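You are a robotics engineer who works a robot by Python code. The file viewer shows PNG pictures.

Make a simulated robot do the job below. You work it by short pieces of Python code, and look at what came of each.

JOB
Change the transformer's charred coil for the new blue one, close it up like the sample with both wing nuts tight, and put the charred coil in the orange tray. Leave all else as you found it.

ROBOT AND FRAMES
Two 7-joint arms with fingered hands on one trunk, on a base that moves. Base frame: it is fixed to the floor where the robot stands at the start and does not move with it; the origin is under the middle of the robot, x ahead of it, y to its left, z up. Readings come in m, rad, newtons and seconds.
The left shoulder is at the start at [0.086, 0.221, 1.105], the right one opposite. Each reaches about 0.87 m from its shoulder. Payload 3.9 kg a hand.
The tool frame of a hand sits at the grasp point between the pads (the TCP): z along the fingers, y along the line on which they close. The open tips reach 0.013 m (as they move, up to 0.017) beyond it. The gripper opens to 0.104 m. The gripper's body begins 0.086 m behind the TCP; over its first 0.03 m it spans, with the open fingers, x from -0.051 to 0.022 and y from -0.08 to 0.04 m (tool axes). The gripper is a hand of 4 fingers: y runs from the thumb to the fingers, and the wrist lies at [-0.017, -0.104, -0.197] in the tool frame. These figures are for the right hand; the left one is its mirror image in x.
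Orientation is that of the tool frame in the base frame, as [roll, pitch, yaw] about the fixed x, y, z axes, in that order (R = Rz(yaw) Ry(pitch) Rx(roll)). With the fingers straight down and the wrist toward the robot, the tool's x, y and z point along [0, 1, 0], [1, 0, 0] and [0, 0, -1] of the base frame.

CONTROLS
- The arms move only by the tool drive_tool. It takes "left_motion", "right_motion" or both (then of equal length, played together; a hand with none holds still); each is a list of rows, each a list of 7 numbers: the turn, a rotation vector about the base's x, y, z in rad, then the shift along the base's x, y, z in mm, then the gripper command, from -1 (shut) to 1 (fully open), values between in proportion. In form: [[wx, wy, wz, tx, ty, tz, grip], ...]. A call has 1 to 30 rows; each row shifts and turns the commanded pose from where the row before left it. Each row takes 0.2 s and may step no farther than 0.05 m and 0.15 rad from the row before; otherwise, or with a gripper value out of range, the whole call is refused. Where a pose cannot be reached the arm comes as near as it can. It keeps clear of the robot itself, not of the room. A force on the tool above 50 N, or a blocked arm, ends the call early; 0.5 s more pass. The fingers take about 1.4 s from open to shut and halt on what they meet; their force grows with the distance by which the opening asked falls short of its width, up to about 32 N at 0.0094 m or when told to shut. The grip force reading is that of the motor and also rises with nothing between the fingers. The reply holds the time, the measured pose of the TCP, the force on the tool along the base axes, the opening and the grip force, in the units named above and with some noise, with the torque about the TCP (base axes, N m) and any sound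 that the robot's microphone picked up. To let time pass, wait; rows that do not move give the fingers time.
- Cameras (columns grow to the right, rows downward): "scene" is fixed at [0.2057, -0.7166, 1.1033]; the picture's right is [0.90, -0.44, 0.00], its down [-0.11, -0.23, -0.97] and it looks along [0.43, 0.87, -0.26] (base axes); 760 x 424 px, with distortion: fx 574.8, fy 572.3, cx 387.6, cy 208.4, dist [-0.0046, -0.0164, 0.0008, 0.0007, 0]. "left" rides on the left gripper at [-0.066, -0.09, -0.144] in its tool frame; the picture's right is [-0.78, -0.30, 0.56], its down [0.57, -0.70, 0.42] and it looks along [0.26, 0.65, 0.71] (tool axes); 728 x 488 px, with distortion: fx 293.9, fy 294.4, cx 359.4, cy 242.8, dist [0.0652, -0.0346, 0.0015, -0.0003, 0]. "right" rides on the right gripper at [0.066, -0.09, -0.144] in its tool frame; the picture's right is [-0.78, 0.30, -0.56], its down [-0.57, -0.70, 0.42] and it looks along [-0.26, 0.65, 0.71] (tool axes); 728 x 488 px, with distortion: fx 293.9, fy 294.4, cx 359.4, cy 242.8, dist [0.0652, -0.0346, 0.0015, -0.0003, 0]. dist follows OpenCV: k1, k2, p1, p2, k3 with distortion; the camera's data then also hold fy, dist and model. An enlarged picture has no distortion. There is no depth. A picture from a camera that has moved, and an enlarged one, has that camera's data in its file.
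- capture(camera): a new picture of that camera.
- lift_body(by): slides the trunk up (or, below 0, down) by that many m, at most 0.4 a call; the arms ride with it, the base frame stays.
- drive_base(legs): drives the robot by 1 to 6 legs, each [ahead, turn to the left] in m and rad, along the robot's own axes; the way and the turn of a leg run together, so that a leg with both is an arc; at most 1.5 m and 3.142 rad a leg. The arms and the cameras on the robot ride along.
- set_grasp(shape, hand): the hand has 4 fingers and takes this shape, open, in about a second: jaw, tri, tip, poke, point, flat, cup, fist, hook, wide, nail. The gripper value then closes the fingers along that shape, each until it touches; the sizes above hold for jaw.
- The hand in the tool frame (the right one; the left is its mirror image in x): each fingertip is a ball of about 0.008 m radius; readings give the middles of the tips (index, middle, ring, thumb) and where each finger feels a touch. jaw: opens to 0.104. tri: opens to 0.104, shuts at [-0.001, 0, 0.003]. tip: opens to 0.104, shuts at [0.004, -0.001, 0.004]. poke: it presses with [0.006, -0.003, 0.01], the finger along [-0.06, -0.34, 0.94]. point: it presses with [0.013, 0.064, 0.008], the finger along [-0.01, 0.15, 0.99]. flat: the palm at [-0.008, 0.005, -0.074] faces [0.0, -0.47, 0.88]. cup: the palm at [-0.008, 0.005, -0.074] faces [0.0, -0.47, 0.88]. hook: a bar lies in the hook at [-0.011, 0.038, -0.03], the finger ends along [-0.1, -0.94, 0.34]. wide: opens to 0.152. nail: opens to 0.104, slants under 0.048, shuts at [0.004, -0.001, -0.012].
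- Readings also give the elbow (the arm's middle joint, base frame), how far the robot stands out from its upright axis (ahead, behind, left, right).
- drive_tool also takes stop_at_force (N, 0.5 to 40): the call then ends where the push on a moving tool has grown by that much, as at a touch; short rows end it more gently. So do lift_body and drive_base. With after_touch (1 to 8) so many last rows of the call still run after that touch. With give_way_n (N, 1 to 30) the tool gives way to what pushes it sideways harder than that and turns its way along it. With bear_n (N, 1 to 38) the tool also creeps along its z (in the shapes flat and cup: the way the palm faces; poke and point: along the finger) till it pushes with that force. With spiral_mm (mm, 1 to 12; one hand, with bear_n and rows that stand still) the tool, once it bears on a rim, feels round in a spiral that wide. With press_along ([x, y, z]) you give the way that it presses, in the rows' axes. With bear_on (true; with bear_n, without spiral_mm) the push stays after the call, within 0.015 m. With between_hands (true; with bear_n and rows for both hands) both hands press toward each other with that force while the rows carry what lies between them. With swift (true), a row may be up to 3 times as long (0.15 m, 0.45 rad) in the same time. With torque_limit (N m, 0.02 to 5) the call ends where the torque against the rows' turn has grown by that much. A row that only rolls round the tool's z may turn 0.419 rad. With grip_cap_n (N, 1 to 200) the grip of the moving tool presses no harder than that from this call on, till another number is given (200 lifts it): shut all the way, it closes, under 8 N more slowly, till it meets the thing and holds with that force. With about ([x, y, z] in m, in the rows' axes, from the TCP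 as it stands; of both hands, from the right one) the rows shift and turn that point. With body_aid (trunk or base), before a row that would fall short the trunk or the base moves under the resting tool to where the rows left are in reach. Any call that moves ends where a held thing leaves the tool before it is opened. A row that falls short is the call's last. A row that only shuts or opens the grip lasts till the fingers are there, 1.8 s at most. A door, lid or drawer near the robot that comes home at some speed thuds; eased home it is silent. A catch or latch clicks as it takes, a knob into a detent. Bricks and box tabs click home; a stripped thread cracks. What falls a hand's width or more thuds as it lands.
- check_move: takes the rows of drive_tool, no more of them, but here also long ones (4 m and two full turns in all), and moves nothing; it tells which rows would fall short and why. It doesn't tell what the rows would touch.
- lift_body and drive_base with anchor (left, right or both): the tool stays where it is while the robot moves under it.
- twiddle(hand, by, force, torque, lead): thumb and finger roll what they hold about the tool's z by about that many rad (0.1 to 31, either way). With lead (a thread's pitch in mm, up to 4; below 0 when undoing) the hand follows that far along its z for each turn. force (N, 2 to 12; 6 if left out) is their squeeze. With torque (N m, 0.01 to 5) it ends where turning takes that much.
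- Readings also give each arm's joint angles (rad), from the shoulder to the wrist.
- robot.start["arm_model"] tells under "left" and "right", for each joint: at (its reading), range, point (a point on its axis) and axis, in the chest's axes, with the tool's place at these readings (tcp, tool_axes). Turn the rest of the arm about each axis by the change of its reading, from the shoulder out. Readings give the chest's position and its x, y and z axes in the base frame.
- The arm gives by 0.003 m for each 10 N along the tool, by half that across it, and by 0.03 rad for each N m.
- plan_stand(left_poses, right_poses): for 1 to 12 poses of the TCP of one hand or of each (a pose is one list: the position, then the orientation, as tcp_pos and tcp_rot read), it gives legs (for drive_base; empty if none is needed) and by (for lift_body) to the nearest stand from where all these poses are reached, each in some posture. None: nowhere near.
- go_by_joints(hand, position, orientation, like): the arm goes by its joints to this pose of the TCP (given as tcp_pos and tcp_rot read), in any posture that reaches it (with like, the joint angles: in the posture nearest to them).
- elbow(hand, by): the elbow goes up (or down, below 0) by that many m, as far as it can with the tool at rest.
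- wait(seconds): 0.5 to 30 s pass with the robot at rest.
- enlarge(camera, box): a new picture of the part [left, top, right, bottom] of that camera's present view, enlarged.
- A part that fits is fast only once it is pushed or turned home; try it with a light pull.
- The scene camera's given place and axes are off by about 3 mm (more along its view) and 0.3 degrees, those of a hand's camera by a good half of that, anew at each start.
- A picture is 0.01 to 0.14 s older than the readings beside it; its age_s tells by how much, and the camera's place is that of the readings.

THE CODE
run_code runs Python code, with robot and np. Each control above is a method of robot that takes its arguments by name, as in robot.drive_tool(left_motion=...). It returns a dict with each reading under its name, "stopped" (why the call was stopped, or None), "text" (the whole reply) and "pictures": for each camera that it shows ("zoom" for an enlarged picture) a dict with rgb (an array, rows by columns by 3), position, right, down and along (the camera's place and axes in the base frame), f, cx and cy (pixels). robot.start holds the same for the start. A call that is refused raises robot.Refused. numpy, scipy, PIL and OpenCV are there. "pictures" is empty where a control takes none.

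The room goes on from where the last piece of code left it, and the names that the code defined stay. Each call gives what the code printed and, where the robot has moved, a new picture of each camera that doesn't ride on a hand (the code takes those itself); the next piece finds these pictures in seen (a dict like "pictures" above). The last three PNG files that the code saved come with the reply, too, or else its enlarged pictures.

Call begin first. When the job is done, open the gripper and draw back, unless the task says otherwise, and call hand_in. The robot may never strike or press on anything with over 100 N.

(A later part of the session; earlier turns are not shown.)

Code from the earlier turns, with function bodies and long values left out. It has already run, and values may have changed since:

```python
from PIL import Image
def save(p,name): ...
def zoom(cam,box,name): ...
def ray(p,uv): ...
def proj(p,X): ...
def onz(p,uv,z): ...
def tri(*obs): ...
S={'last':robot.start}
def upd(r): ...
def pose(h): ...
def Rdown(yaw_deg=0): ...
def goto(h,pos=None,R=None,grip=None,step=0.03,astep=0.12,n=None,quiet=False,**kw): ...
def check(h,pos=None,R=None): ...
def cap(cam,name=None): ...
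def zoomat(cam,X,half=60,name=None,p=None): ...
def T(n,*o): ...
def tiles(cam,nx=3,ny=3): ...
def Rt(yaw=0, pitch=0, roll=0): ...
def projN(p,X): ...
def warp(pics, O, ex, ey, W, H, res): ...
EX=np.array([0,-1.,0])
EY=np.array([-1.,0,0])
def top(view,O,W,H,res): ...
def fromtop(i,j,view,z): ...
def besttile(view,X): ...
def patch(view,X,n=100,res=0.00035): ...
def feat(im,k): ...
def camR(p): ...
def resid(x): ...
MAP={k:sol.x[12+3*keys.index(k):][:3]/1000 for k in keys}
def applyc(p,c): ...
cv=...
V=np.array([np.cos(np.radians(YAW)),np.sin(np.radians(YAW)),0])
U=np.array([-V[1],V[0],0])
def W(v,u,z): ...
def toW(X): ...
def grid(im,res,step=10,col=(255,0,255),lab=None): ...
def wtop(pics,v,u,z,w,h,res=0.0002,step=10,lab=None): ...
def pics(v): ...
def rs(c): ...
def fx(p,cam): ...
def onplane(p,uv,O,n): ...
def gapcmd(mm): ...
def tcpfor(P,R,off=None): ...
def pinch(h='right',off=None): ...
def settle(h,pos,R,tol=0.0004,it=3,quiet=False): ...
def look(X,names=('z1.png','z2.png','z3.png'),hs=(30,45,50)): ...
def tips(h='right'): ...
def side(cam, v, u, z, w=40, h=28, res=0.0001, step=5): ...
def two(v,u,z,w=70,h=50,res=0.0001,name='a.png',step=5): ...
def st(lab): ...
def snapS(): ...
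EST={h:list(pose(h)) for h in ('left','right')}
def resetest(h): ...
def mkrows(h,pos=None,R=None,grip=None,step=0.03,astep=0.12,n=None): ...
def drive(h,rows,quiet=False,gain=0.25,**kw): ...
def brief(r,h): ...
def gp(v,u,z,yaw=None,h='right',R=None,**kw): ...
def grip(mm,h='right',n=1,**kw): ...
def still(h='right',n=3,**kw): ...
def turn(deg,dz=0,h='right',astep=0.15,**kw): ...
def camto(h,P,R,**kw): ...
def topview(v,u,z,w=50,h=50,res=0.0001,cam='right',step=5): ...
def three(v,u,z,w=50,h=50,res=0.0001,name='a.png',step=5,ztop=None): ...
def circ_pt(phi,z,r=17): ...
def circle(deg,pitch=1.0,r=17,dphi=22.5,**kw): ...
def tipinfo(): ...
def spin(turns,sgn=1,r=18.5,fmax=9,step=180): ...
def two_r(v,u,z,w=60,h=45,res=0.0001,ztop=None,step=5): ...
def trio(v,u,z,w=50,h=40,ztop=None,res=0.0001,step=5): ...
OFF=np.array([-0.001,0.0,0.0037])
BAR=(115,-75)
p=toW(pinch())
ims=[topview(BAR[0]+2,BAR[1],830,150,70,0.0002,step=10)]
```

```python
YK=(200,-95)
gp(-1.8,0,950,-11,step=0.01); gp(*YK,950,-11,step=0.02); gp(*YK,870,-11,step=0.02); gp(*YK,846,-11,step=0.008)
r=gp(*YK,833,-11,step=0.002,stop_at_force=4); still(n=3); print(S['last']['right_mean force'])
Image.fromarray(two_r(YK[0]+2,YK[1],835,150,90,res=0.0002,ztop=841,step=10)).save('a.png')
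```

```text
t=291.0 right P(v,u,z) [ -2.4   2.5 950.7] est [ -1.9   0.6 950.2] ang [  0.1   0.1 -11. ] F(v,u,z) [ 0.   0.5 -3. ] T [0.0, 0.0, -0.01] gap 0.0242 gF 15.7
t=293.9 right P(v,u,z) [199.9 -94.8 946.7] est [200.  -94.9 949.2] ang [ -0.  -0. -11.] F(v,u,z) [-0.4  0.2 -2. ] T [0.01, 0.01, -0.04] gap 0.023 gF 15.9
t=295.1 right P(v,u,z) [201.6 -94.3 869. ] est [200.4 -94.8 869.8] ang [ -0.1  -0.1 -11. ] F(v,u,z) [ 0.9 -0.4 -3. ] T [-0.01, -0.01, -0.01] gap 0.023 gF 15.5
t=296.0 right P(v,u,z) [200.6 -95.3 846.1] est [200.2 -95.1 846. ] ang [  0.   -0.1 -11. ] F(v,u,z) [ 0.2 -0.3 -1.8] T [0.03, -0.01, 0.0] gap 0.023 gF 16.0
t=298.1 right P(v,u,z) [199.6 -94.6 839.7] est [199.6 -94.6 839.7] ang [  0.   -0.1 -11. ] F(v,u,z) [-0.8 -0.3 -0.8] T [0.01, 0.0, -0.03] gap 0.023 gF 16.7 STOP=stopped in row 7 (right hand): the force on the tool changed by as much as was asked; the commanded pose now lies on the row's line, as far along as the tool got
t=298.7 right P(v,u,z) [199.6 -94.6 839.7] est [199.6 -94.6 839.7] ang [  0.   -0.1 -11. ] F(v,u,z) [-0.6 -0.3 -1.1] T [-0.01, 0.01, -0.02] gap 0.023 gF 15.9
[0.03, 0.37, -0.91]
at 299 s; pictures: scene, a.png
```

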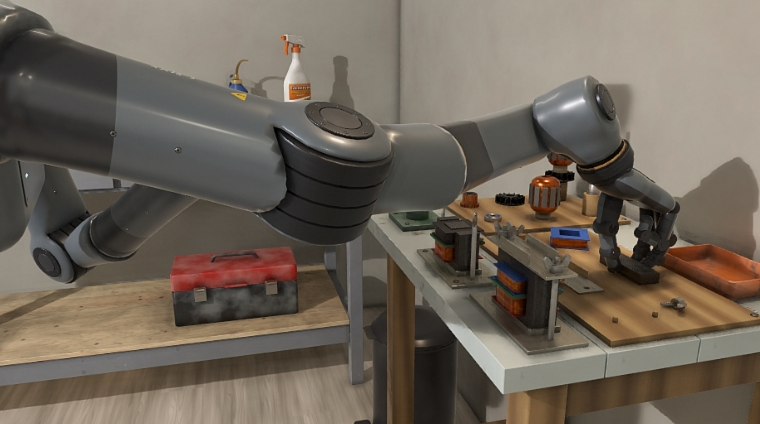

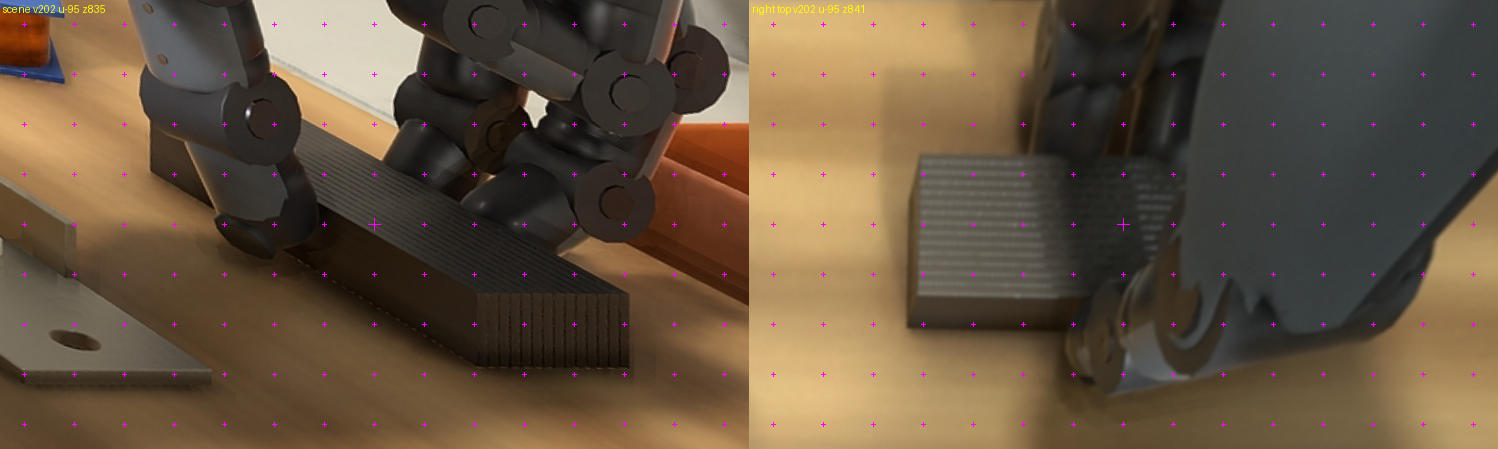

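```python
r=drive('right',[[0,0,0,0,0,-1.5,-1]],gain=0); still(n=3); print(S['last']['right_mean force'])
drive('right',[[0,0,0,0,0,0,gapcmd(m)] for m in (28,32,36,42)])
p=toW(pinch()); gp(p[0],p[1],880,-11,step=0.012)
ims=[topview(YK[0]+2,YK[1],841,150,90,0.0002,step=10)]
gp(YK[0],YK[1],965,-11); gp(30,-50,965,-11,grip=gapcmd(68)); 
ims.append(topview(0,0,880.3,150,90,0.0002,step=10)); Image.fromarray(np.hstack(ims)).save('b.png')
zoomat('scene',W(0,0,870),36,'z1.png'); zoomat('left',W(0,0,870),60,'z2.png');
```

```text
t=299.1 right P(v,u,z) [199.6 -94.7 839.6] est [199.6 -94.6 838.2] ang [ -0.1  -0.3 -10.9] F(v,u,z) [0.6 0.6 1.1] T [-0.03, 0.05, 0.02] gap 0.023 gF 16.3
t=299.8 right P(v,u,z) [199.5 -94.8 839.5] est [199.6 -94.6 838.2] ang [ -0.1  -0.3 -10.9] F(v,u,z) [1.1 0.5 2. ] T [0.01, 0.02, 0.01] gap 0.0231 gF 15.9
[0.87, 0.98, 1.52]
t=302.6 right P(v,u,z) [199.7 -95.1 839.5] est [199.6 -94.6 838.2] ang [ -0.1  -0.3 -10.9] F(v,u,z) [-0.3  0.4  0.1] T [0.03, -0.04, 0.03] gap 0.0433 gF 0.1
t=304.0 right P(v,u,z) [198.2 -94.9 879.3] est [199.3 -95.1 879.8] ang [  0.    0.3 -11. ] F(v,u,z) [-0.2 -0.4 -0.3] T [0.04, 0.01, 0.01] gap 0.0434 gF 0.1
t=305.2 right P(v,u,z) [198.1 -94.6 962.8] est [199.5 -94.9 964.5] ang [  0.    0.3 -11. ] F(v,u,z) [ 0.  -0.1 -0.4] T [0.0, 0.01, 0.01] gap 0.0434 gF 0.1
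t=307.0 right P(v,u,z) [ 32.8 -50.  961.5] est [ 30.7 -50.  964.1] ang [ -0.1  -0.  -11. ] F(v,u,z) [ 0.1 -0.4  2.2] T [0.01, -0.02, -0.02] gap 0.0689 gF 0.0
at 307 s; pictures: scene, b.png, z1.png, z2.png
```

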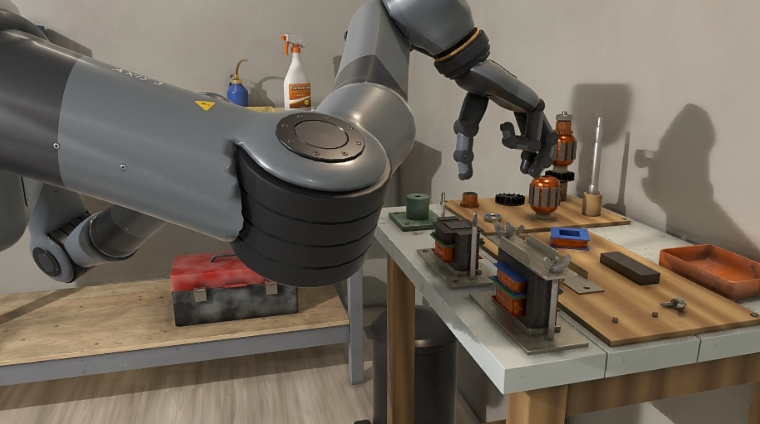

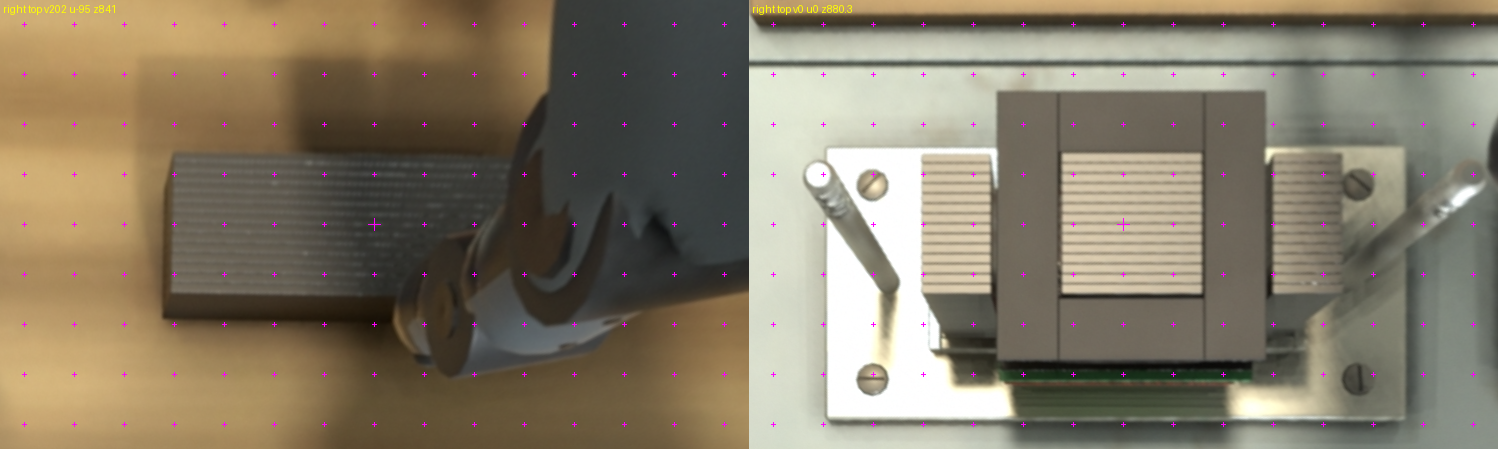

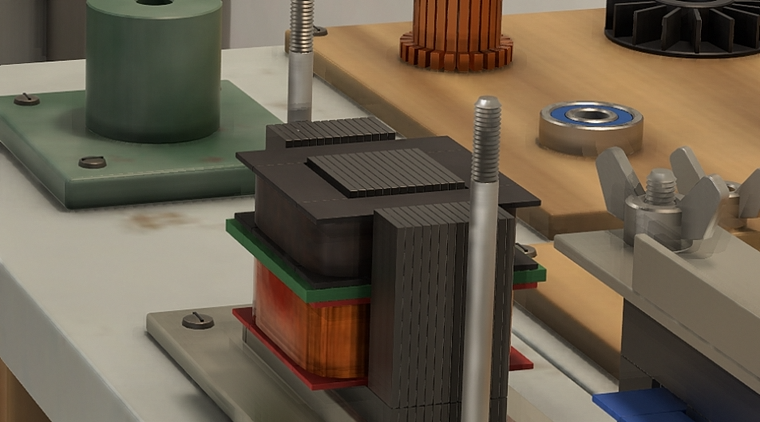

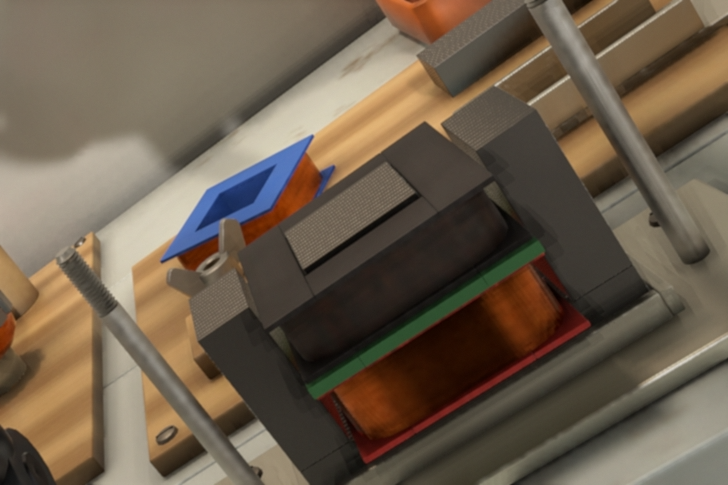

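```python
gp(-1.5,0,965,-11); gp(-1.5,0,925,-11); gp(-1.5,0,900,-11); gp(-1.5,0,872.5,-11,step=0.005,stop_at_force=3); print(tips())
Image.fromarray(trio(0,0,872,110,70,res=0.0002,ztop=878.7)).save('a.png')
```

```text
t=307.9 right P(v,u,z) [ -2.1   1.6 964.1] est [ -1.6   0.4 964.8] ang [ -0.1  -0.  -10.9] F(v,u,z) [-0.4  0.2 -0.6] T [0.02, -0.01, -0.01] gap 0.0689 gF 0.0
t=308.7 right P(v,u,z) [ -0.8   2.1 924. ] est [ -1.3   0.5 924.8] ang [ -0.1   0.  -10.9] F(v,u,z) [-0.1 -0.1 -0.4] T [-0.02, -0.01, -0.01] gap 0.0689 gF 0.0
t=309.3 right P(v,u,z) [ -1.1   1.  899.2] est [ -1.4   0.3 899.8] ang [ -0.1  -0.  -10.9] F(v,u,z) [-0.3 -0.1 -0.3] T [0.04, 0.01, -0.01] gap 0.0689 gF 0.1
t=310.8 right P(v,u,z) [ -0.2  -0.4 871.2] est [ -1.2  -0.1 872.2] ang [ -0.1   0.  -11. ] F(v,u,z) [0.  0.3 0. ] T [0.0, 0.0, 0.0] gap 0.0689 gF 0.1
[[43.1, 11.5, 870.9], [44.5, -11.3, 871.2], [-43.9, 0.2, 871.8]]
at 311 s; pictures: scene, a.png
```

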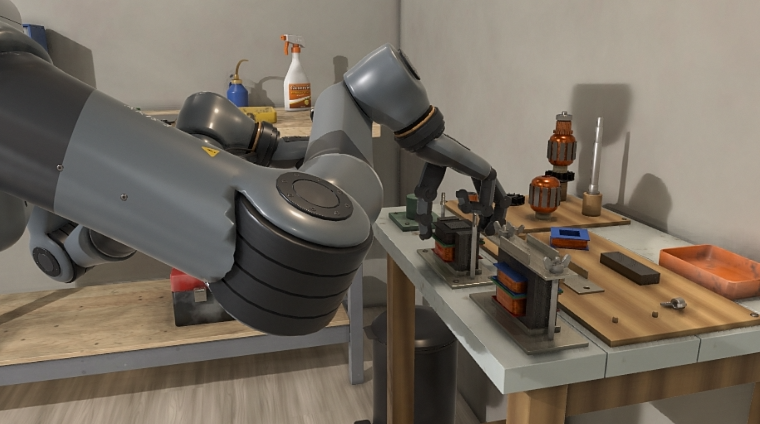

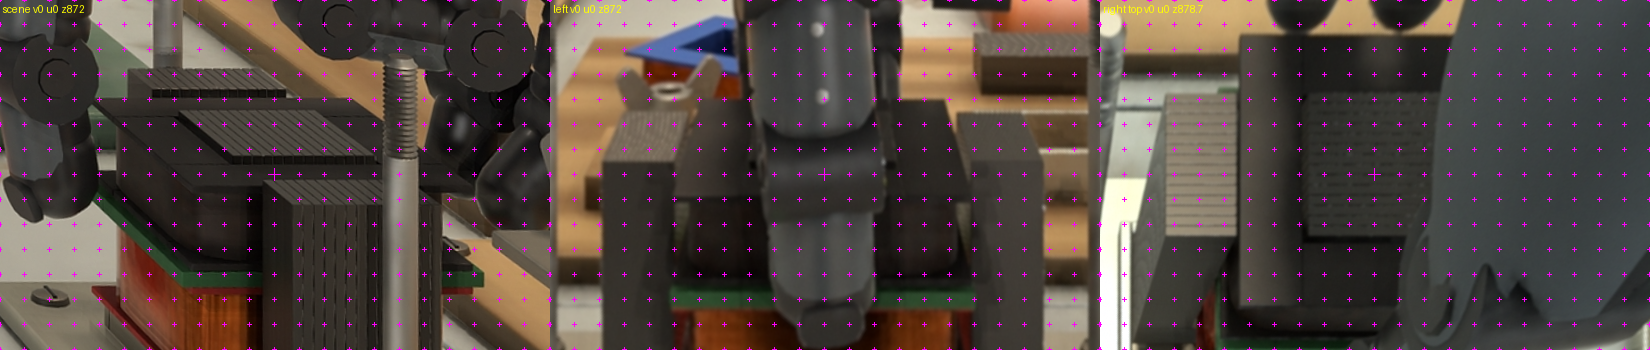

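```python
gp(-1.5,0,874,-11)
r=grip(None,grip_cap_n=10); still(n=3); print(tips(),S['last'].get('right_touch'))
r=drive('right',[[0,0,0,0,0,2,-1]]*3,stop_at_force=5,gain=0); still(n=3); print(S['last']['right_mean force'],S['last'].get('right_touch'))
Image.fromarray(trio(0,0,872,110,70,res=0.0002,ztop=884.7)).save('a.png')
```

```text
t=311.3 right P(v,u,z) [ -0.9   0.1 874. ] est [ -1.3   0.  874. ] ang [ -0.1   0.  -10.9] F(v,u,z) [-0.6 -0.3  0.4] T [0.02, -0.03, 0.03] gap 0.0689 gF 0.0
t=312.6 right P(v,u,z) [ -1.   -0.1 874.1] est [ -1.3   0.  874. ] ang [ -0.1   0.  -10.9] F(v,u,z) [-0.5  0.2  0.5] T [0.0, -0.01, 0.01] gap 0.0501 gF 10.4
t=313.6 right P(v,u,z) [ -0.8  -0.  873.9] est [ -1.3   0.  874. ] ang [ -0.1  -0.  -10.9] F(v,u,z) [ 0.2 -0.7  0.4] T [0.02, 0.02, 0.01] gap 0.0484 gF 9.6
[[31.3, 11.1, 873.3], [31.6, -9.8, 873.5], [-34.8, 0.5, 874.3]] [[0.0097, 0.0272, 0.0042], [-0.0111, 0.0265, 0.0041], None, [-0.0001, -0.0276, 0.003]]
t=314.5 right P(v,u,z) [ -1.2  -1.  880.8] est [ -1.3   0.  880. ] ang [ -0.1  -0.  -10.9] F(v,u,z) [ 0.2  0.5 -2.2] T [-0.02, 0.0, 0.01] gap 0.0485 gF 9.8
t=315.2 right P(v,u,z) [ -1.2  -1.1 880.3] est [ -1.3   0.  880. ] ang [ -0.1   0.  -10.9] F(v,u,z) [-0.  -0.4 -1.7] T [0.02, -0.02, 0.01] gap 0.0485 gF 10.0
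[-0.1, -0.26, -1.53] [[0.0093, 0.0271, 0.0044], [-0.0105, 0.0272, 0.0044], None, [0.0004, -0.0269, 0.0025]]
at 315 s; pictures: scene, a.png
```

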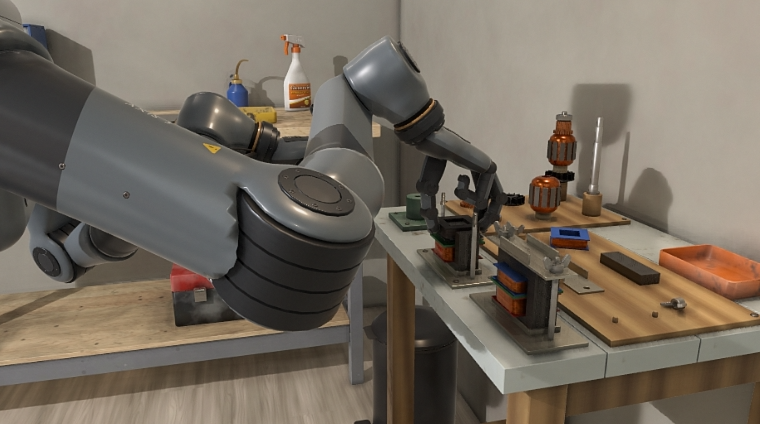

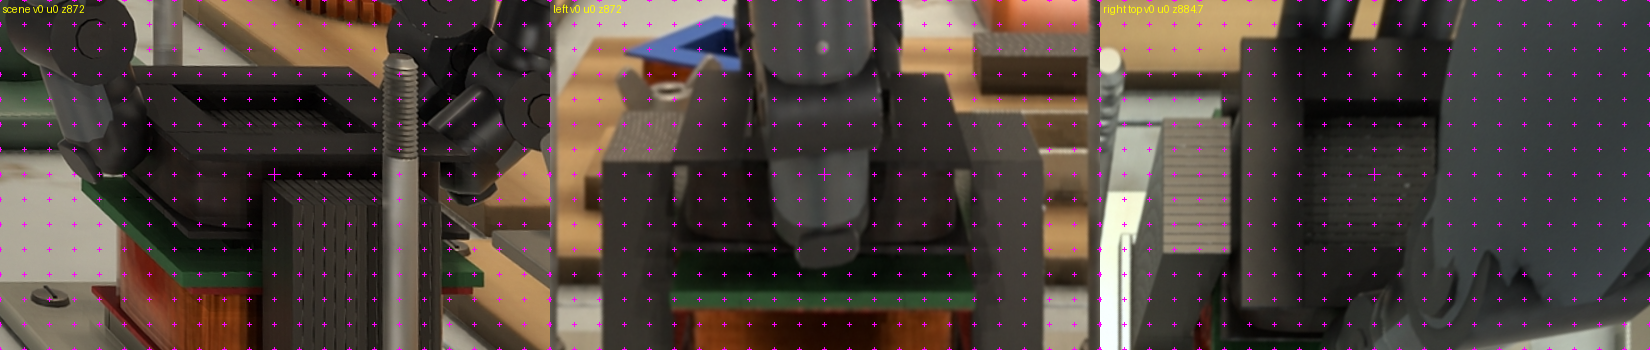

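```python
r=drive('right',[[0,0,0,0,0,2,-1]]*7,stop_at_force=5,gain=0); still(n=3); print(S['last']['right_mean force'],S['last'].get('right_touch'))
Image.fromarray(trio(0,0,882,110,70,res=0.0002,ztop=898.7)).save('a.png')
ims=[np.hstack([wtop(pics(cv[i]),320,-130,z,400,340,res=0.0005,step=10,lab=f'{i} z{z}') for i in (2,4,9,10)]) for z in (845,820)]
Image.fromarray(np.vstack(ims)).save('b.png')
```

```text
t=317.1 right P(v,u,z) [ -0.9  -1.3 894.3] est [ -1.3   0.  894. ] ang [ -0.1   0.  -10.9] F(v,u,z) [ 0.2  0.2 -2.1] T [0.0, 0.02, -0.01] gap 0.0485 gF 10.5
t=317.8 right P(v,u,z) [ -0.9  -1.3 894.3] est [ -1.3   0.  894. ] ang [ -0.1   0.  -10.9] F(v,u,z) [-0.8 -0.7 -2.2] T [-0.02, 0.01, -0.01] gap 0.0485 gF 9.6
[0.25, 0.25, -1.44] [[0.0105, 0.0275, 0.0037], [-0.0108, 0.0268, 0.0041], None, [0.0007, -0.0274, 0.0031]]
at 318 s; pictures: scene, a.png, b.png
```

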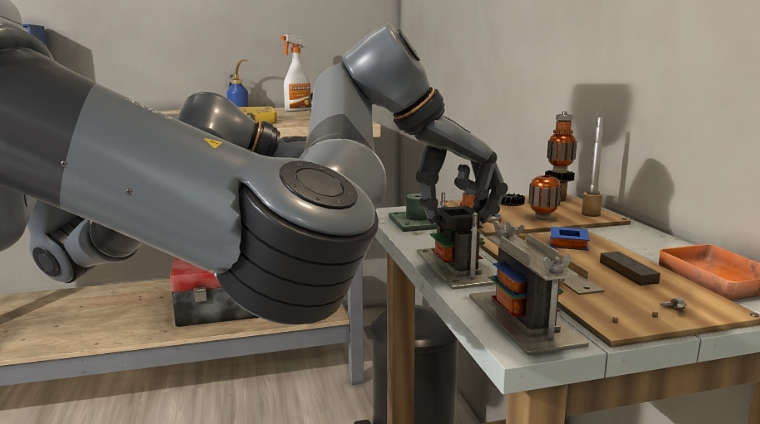

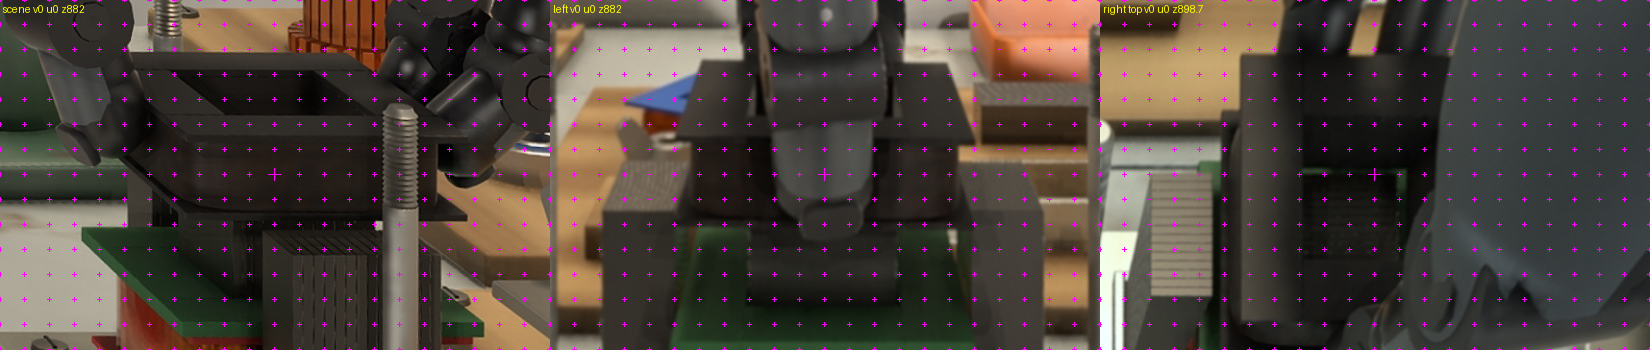

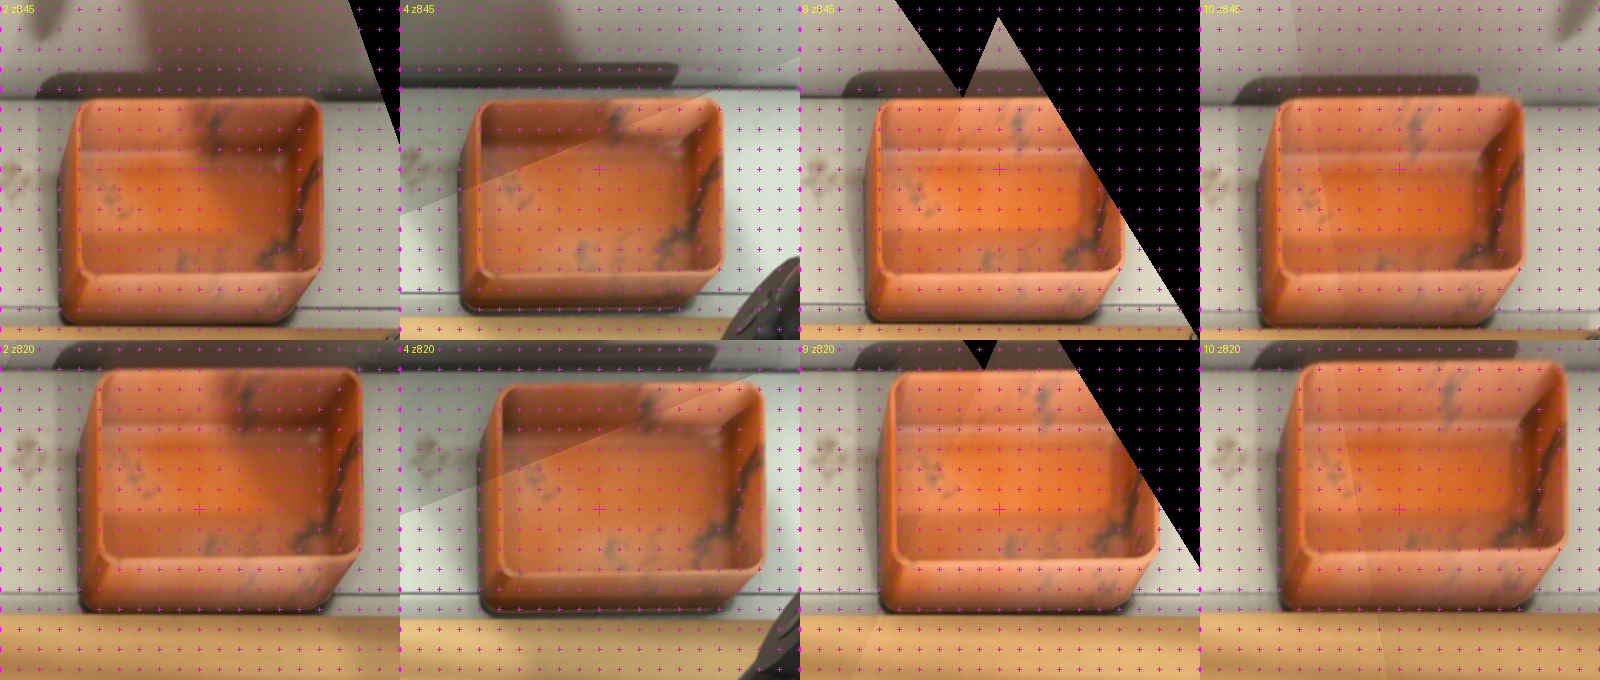

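```python
gp(-1.3,0,960,-11,step=0.012)
gp(150,-130,960,-11,step=0.025)
for yaw,pitch in [(79,0),(-11,0),(-11,-15),(50,0)]:
    R=Rt(yaw,pitch); print('---',yaw,pitch); check('right',tcpfor(W(308,-133,836),R),R)
P=[list(tcpfor(W(308,-133,z),Rt(79)))+list(Rt(79).as_euler('xyz')) for z in (836,900)]
print(robot.plan_stand(right_poses=[[float(x) for x in p] for p in P])['text'])
```

```text
t=319.5 right P(v,u,z) [ -1.6  -1.6 961.1] est [ -1.4  -0.4 960.3] ang [ -0.1  -0.  -10.9] F(v,u,z) [ 0.1 -0.2 -1. ] T [-0.02, -0.04, 0.0] gap 0.0485 gF 10.1
t=321.6 right P(v,u,z) [ 148.8 -132.4  960.7] est [ 149.7 -130.6  960.2] ang [ -0.1   0.  -10.9] F(v,u,z) [-0.4 -0.4 -0.8] T [-0.01, 0.01, 0.03] gap 0.0485 gF 9.3
--- 79 0
right hand would fall short: row 6, 7, 8, 9, 10, 11 (row 6: the arm is stretched; short by 0.018 m and 0.14 rad; no clear posture reaches the last pose from here; it does with the base 0.3 m ahead and 0.0 to the left; with body_aid the robot looks for a place from which the rows are in reach)
right fingertips at the last pose, as now bent (base frame): [[0.89, -0.249, 0.836], [0.911, -0.253, 0.836], [0.922, -0.293, 0.905], [0.887, -0.315, 0.837]]
--- -11 0
right hand would fall short: row 4, 5 (row 4: the arm is stretched; short by 0.036 m and 0.0 rad; no clear posture reaches the last pose from here; it does with the base 0.2 m ahead and 0.0 to the left; with body_aid the robot looks for a place from which the rows are in reach)
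right fingertips at the last pose, as now bent (base frame): [[0.928, -0.279, 0.836], [0.924, -0.299, 0.836], [0.884, -0.311, 0.905], [0.862, -0.276, 0.837]]
--- -11 -15
right hand would fall short: row 5 (row 5: the arm is stretched; short by 0.03 m and 0.035 rad; no clear posture reaches the last pose from here; it does with the base 0.1 m ahead and 0.0 to the left; with body_aid the robot looks for a place from which the rows are in reach)
right fingertips at the last pose, as now bent (base frame): [[0.927, -0.279, 0.844], [0.923, -0.299, 0.844], [0.867, -0.308, 0.901], [0.863, -0.276, 0.828]]
--- 50 0
right hand would fall short: row 5, 6, 7, 8 (row 5: the arm is stretched; short by 0.024 m and 0.122 rad; no clear posture reaches the last pose from here; it does with the base 0.2 m ahead and 0.0 to the left; with body_aid the robot looks for a place from which the rows are in reach)
right fingertips at the last pose, as now bent (base frame): [[0.906, -0.252, 0.836], [0.922, -0.265, 0.836], [0.913, -0.306, 0.905], [0.872, -0.308, 0.837]]
legs: [[0.0, -0.244], [0.3092, 0.0], [0.0, 0.244]]
by: 0.0
at 322 s; pictures: scene
```

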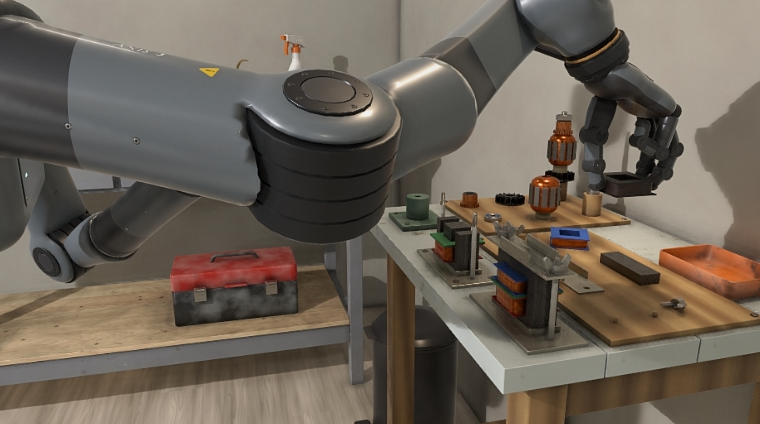

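```python
LOBS=(EST['left'][0].copy(),EST['left'][1])
r=goto('left',[0.42,0.12,1.0],Rt(-8,-10))
r=goto('left',[0.40,0.25,1.05],Rt(-20,45))
print(r['stands out'])
p=cap('left','l.png')
im=grid(warp([fx(p,'left')],[0.35,0,0.0],EX,EY,700,600,0.002),0.002,100); Image.fromarray(im).save('a.png')
```

```text
t=323.4 left P(v,u,z) [-203.5  144.7  969.1] est [-203.5  144.7  969.1] ang [ -0.2 -15.5  -7.7] F(v,u,z) [-0.6 -0.2 -0.2] T [0.02, 0.04, -0.02] gap 0.0115 gF 0.0
t=323.7 left P(v,u,z) [-203.   144.   968.3] est [-203.   144.   968.3] ang [ -0.4 -15.5  -7.6] F(v,u,z) [-0.4  0.6  0.1] T [-0.01, -0.02, 0.0] gap 0.0115 gF 0.1
[0.804, 0.235, 0.287, 0.452]
at 324 s; pictures: scene, l.png, a.png
```

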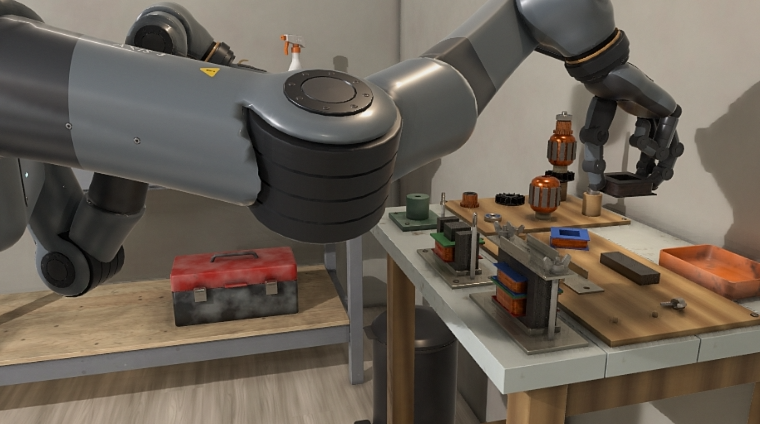

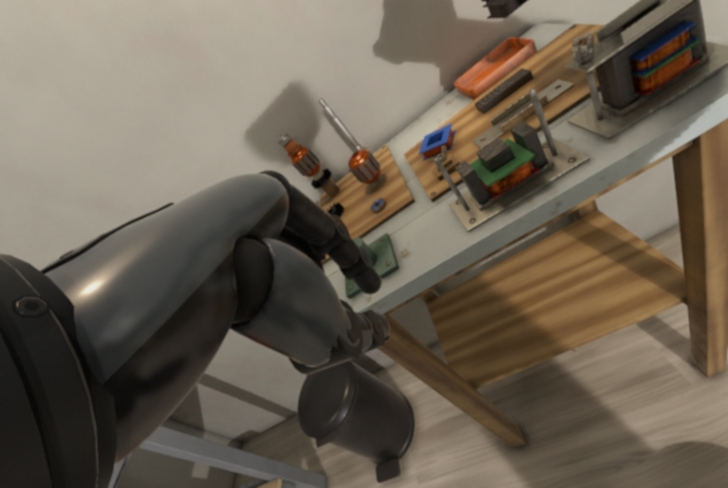

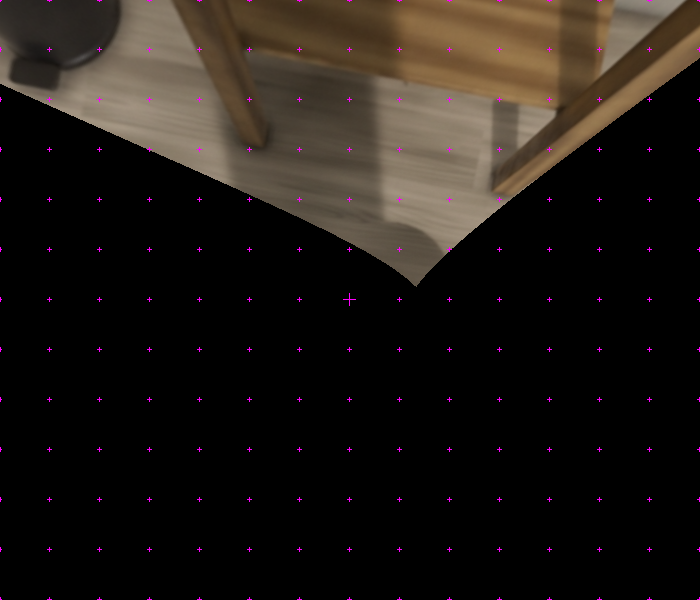

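```python
print([l for l in S['last']['text'].split('\n') if 'short' in l or 'left_joint' in l or 'left_elbow' in l])
def brief(r,h):
    p,R=pose(h); e=(R*Rdown(0).inv()).as_euler('xyz',degrees=True); F=np.array(r[h+'_contact_force'])
    print(f"t={r['time']} {h} P(v,u,z) {toW(p+R.apply(OFF)).round(1)} est {toW(EST[h][0]+EST[h][1].apply(OFF)).round(1)} ang {e.round(1)} F(v,u,z) {np.array([F@V,F@U,F[2]]).round(1)} T {r[h+'_ft_torque']} gap {r[h+'_finger_gap']} gF {r[h+'_gripper_force']}"+(f" STOP={r['stopped'][:90]}" if r['stopped'] else ''))
    extra(r)
def extra(r):
    for l in r['text'].split('\n'):
        k=l.split(':')[0]
        known=k in r and k not in ('stopped',) and not any(w in l.lower() for w in ('sound','heard','click','thud','crack','short'))
        if not known and 'joints allow' not in l and 'force on the tool changed' not in l: print('   >>',l[:400])
check('left',[0.50,0.30,1.04],Rt(0,-10))
r=goto('left',[0.50,0.30,1.04],Rt(0,-10)); print(r['left_elbow'],r['left_joint angles'],r['stands out'])
```

```text
['left_joint angles: [0.208, -0.11, -0.585, 2.512, -0.405, -1.868, 0.234]', 'left_elbow: [0.1538, 0.1723, 0.8224]', "left hand out of reach, approached as far as the arm can: row 1 (row 1: the arm would meet the robot's body; short by 0.019 m and 0.122 rad)"]
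left hand would fall short: row 1, 2, 3, 4, 5 (row 1: the arm would meet the robot's body; short by 0.047 m and 0.035 rad; another posture of the arm reaches the last pose; with body_aid the robot looks for a place from which the rows are in reach)
left fingertips at the last pose, as now bent (base frame): [[0.512, 0.295, 1.04], [0.488, 0.313, 1.085], [0.482, 0.332, 1.094], [0.484, 0.303, 1.036]]
t=324.0 left P(v,u,z) [-202.9  143.6  968.4] est [-202.9  143.6  968.4] ang [ -0.4 -15.6  -7.6] F(v,u,z) [-0.5  0.5  0.4] T [0.01, -0.01, -0.03] gap 0.0115 gF 0.2
   >> left hand out of reach, approached as far as the arm can: row 1 (row 1: the arm would meet the robot's body; short by 0.031 m and 0.017 rad)
[0.1538, 0.1723, 0.8224] [0.208, -0.11, -0.585, 2.512, -0.405, -1.868, 0.234] [0.804, 0.235, 0.286, 0.453]
at 324 s; pictures: scene
```

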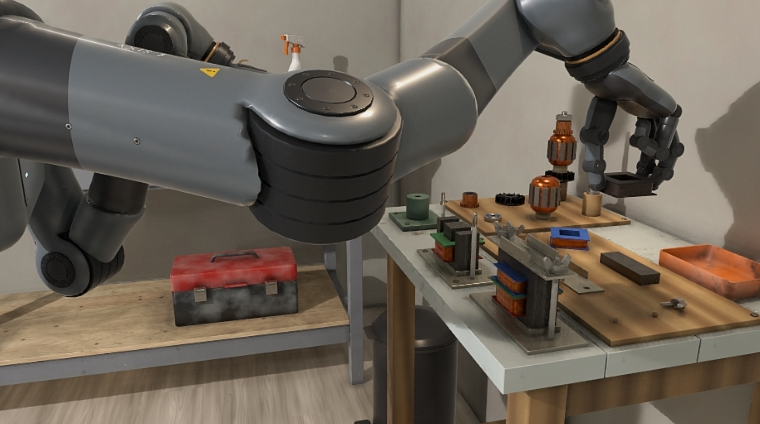

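```python
r=goto('left',[0.50,0.12,0.98],Rt(-8,-15))
r=upd(robot.elbow(hand='left',by=0.12)); resetest('left'); extra(r); print(r['left_elbow'],r['left_joint angles'])
check('left',[0.52,0.28,1.04],Rt(0,-10))
```

```text
t=325.2 left P(v,u,z) [-157.3  188.5  979.5] est [-155.2  187.6  977.2] ang [  0.  -15.   -8.2] F(v,u,z) [ 0.2 -1.  -0.4] T [0.03, 0.0, 0.01] gap 0.0115 gF 0.2
[0.2262, 0.3724, 0.8967] [0.463, 0.639, -0.45, 2.506, 0.311, -1.754, 0.796]
every row is in reach
left fingertips at the last pose, as now bent (base frame): [[0.533, 0.271, 1.038], [0.508, 0.29, 1.083], [0.503, 0.309, 1.091], [0.505, 0.279, 1.034]]
at 327 s; pictures: scene
```

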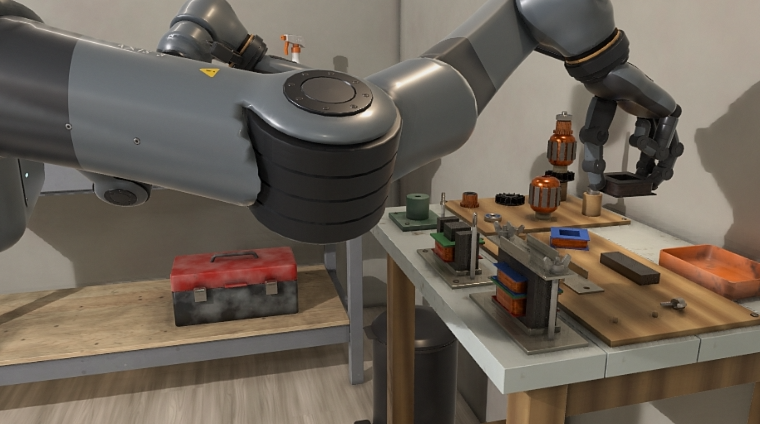

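```python
r=goto('left',[0.52,0.28,1.04],Rt(0,-10))
r=goto('right',[0.60,-0.27,1.02],Rt(-11))
print(r['right_elbow'],r['left_elbow'],r['stands out'])
r=upd(robot.lift_body(by=0.04)); 
r=upd(robot.drive_base(legs=[[0.24,0.0]])); resetest('left'); resetest('right'); brief(r,'right')
print(r['robot x, y, heading'],r['chest position'],r['right_elbow'],r['left_elbow'],r['right_tcp_pos'])
R=Rt(79); check('right',tcpfor(W(308,-133,836),R),R)
```

```text
t=328.2 left P(v,u,z) [-166.4  346.7 1034.3] est [-165.8  347.9 1035.8] ang [-0.1 -9.7 -0.4] F(v,u,z) [ 0.6 -0.4  0.6] T [0.01, 0.0, -0.02] gap 0.0115 gF 0.1
t=329.9 right P(v,u,z) [  19.  -175.3 1015.5] est [  17.5 -176.2 1016.1] ang [ -0.1  -0.1 -11. ] F(v,u,z) [-0.7 -0.5 -1.8] T [0.0, 0.01, -0.02] gap 0.0475 gF 10.0
[0.2539, -0.4492, 1.0423] [0.2153, 0.4168, 0.9275] [0.668, 0.235, 0.493, 0.529]
t=333.1 right P(v,u,z) [ 249.6 -132.  1056.3] est [ 249.6 -132.  1056.3] ang [ -0.1   0.  -11.1] F(v,u,z) [ 0.1 -0.4 -2.3] T [0.02, -0.01, 0.04] gap 0.0481 gF 10.2
[0.2347, -0.0025, -0.001] [0.2359, -0.0008, 1.1344] [0.489, -0.4501, 1.0819] [0.453, 0.4163, 0.9677] [0.8368, -0.2707, 1.06]
every row is in reach
right fingertips at the last pose, as now bent (base frame): [[0.889, -0.25, 0.836], [0.909, -0.254, 0.836], [0.921, -0.294, 0.905], [0.886, -0.317, 0.837]]
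at 333 s; pictures: scene
```

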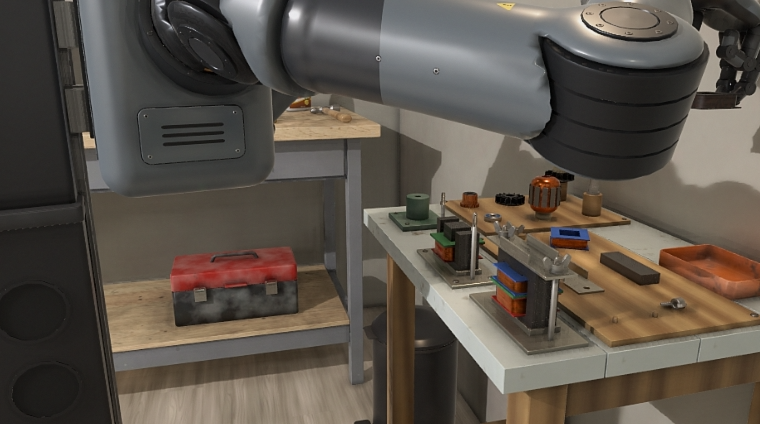

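```python
gp(250,-133,980,79,step=0.02)
r=gp(309,-133,900,79,step=0.02); print(r['right_elbow'],r['right_joint angles'])
Image.fromarray(two_r(312,-131,860,200,130,res=0.0003,ztop=845,step=10)).save('a.png')
```

```text
t=336.3 right P(v,u,z) [ 249.2 -131.6  979.4] est [ 249.8 -132.7  979.9] ang [-0.1 -0.3 79.2] F(v,u,z) [ 0.1 -0.6 -1. ] T [0.01, 0.05, -0.01] gap 0.0481 gF 10.0
t=337.8 right P(v,u,z) [ 307.2 -131.6  899.6] est [ 308.5 -132.6  899.9] ang [ 0.3  0.1 79.2] F(v,u,z) [ 0.4 -0.4 -0.7] T [0.03, 0.0, -0.03] gap 0.0481 gF 10.0
[0.5393, -0.3896, 1.0515] [0.911, 0.81, -0.41, 1.157, 1.571, -1.574, -1.068]
at 338 s; pictures: scene, a.png
```

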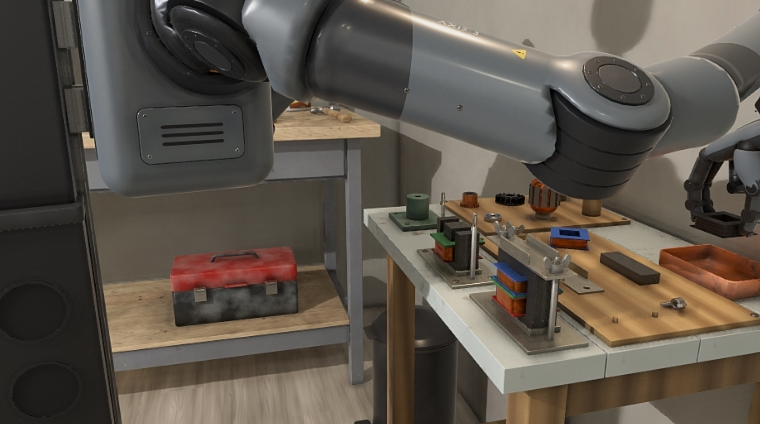

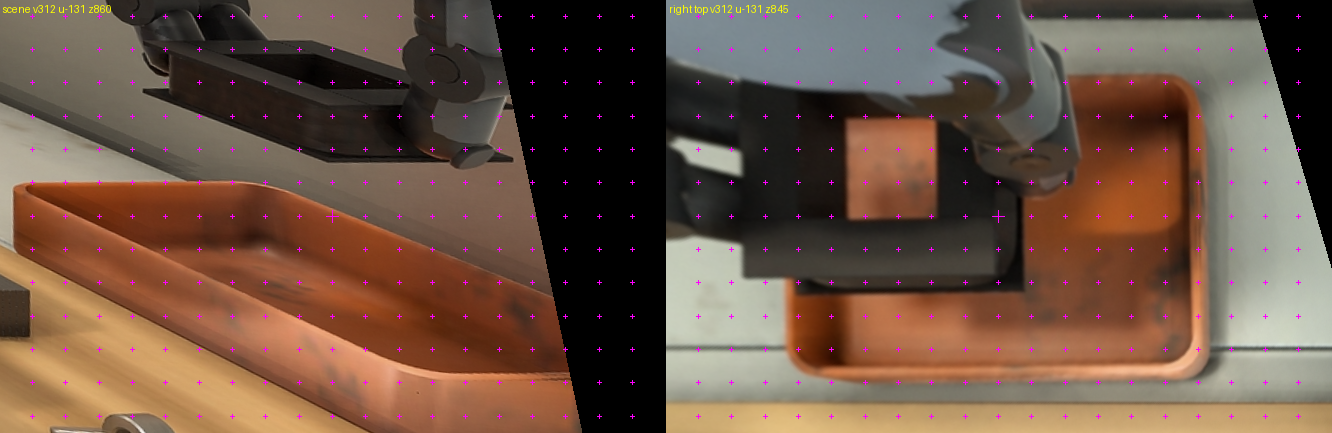

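```python
r=gp(309,-133,862,79,step=0.01,stop_at_force=4); print(r['right_elbow'])
if r['right_elbow'][2]>1.01 and not r['stopped']:
    r=gp(309,-133,830,79,step=0.003,stop_at_force=3); print(r['right_elbow']); still(n=3); print(S['last']['right_mean force'],S['last'].get('right_touch'))
Image.fromarray(two_r(312,-131,850,200,130,res=0.0003,ztop=845,step=10)).save('a.png')
```

```text
t=339.8 right P(v,u,z) [ 307.9 -133.4  862.6] est [ 308.7 -133.1  862.1] ang [ 0.3  0.3 79.1] F(v,u,z) [-0.5  0.1 -0.9] T [0.03, 0.0, 0.03] gap 0.0485 gF 9.9
[0.5368, -0.3816, 1.0398]
t=342.6 right P(v,u,z) [ 308.7 -132.3  835.5] est [ 308.7 -132.3  835.5] ang [ 0.2 -0.  79.1] F(v,u,z) [-0.1  0.6 -1.7] T [-0.02, 0.0, -0.01] gap 0.0484 gF 9.7 STOP=stopped in row 11 (right hand): the force on the tool changed by as much as was asked; the
[0.5392, -0.3768, 1.0319]
t=343.2 right P(v,u,z) [ 308.7 -132.3  835.5] est [ 308.7 -132.3  835.5] ang [ 0.2 -0.  79.1] F(v,u,z) [-0.6  0.5  0.1] T [-0.02, 0.02, -0.02] gap 0.0484 gF 10.0
[-0.25, -0.32, -0.47] [[0.0099, 0.0266, 0.004], [-0.0109, 0.0269, 0.0041], None, [0.0004, -0.0264, 0.0031]]
at 343 s; pictures: scene, a.png
```

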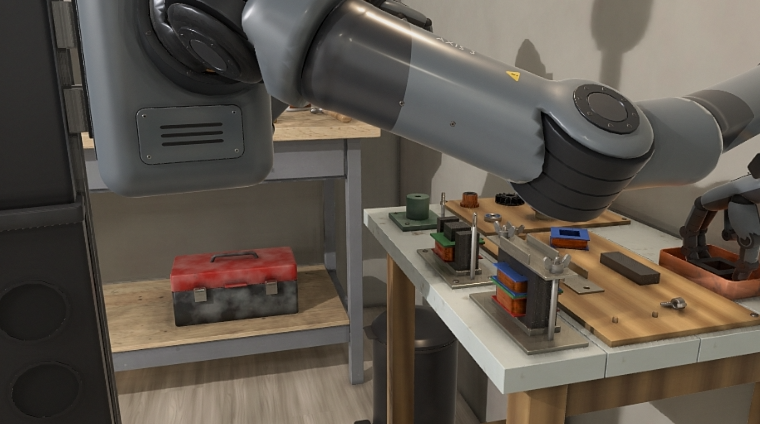

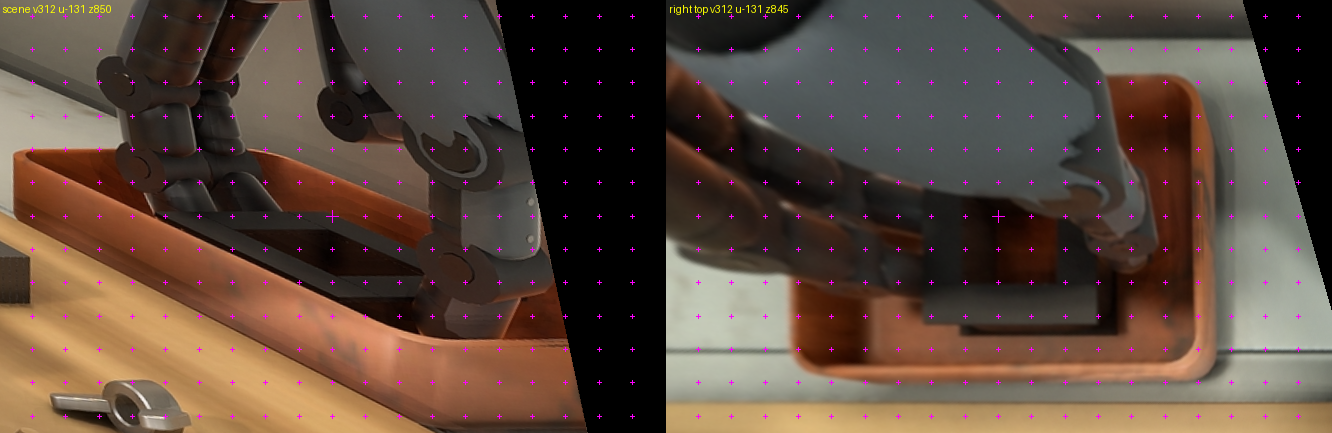

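```python
drive('right',[[0,0,0,0,0,0,gapcmd(m)] for m in (52,55,58,60)])
p=toW(pinch()); gp(p[0],p[1],880,79,step=0.006,stop_at_force=4)
gp(290,-150,950,79)
Image.fromarray(two_r(312,-131,850,200,130,res=0.0003,ztop=839,step=10)).save('a.png')
BC=(MAP['c1']+MAP['c3'])/2; print(toW(BC))
R=Rt(48.7); check('right',tcpfor(BC+[0,0,0.1],R),R)
r=gp(*toW(BC)[:2],945,48.7,grip=gapcmd(70)); print(r['right_elbow'])
def topview2(X,az,w=100,h=100,res=0.0002,cam='right',step=10):
    p=cap(cam); dist=np.linalg.norm(X-p['position']); a=np.radians(az); v_=np.array([np.cos(a),np.sin(a),0]); u_=np.array([-np.sin(a),np.cos(a),0])
    q=fx(zoomat(cam,X,max(max(w,h)*0.65/1000*p['f']/dist,25),None,p),cam)
    return grid(warp([fx(p,cam),q],X,-u_,-v_,int(w/1000/res),int(h/1000/res),res),res,step,lab=f'{cam} top {toW(X).round(1)} az {az}')
Image.fromarray(topview2(BC,48.7,res=0.000125,step=5)).save('b.png')
```

```text
t=345.1 right P(v,u,z) [ 308.8 -132.3  835.3] est [ 308.7 -132.3  835.5] ang [ 0.2  0.1 79.1] F(v,u,z) [ 0.1 -0.9 -0.4] T [0.03, 0.02, 0.01] gap 0.0618 gF 0.0
t=347.4 right P(v,u,z) [ 308.8 -133.3  881. ] est [ 308.8 -132.5  880.3] ang [-0.3  0.2 78.7] F(v,u,z) [-0.3 -0.2  1.4] T [-0.03, -0.03, 0.04] gap 0.0621 gF 0.1
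t=348.6 right P(v,u,z) [ 288.1 -149.4  948.7] est [ 289.5 -149.8  949.7] ang [-0.4  0.2 78.6] F(v,u,z) [ 0.4  0.4 -0.4] T [-0.02, 0.06, -0.04] gap 0.0621 gF 0.0
[192.3528  29.1774 843.9811]
every row is in reach
right fingertips at the last pose, as now bent (base frame): [[0.829, -0.067, 0.943], [0.844, -0.081, 0.943], [0.828, -0.128, 1.001], [0.784, -0.133, 0.944]]
t=350.6 right P(v,u,z) [191.   27.7 946.8] est [192.   28.8 945.5] ang [-0.2 -0.  48.7] F(v,u,z) [-0.4 -0.1  0. ] T [-0.02, -0.02, 0.03] gap 0.0726 gF 0.0
[0.5034, -0.4017, 1.0106]
at 351 s; pictures: scene, a.png, b.png
```

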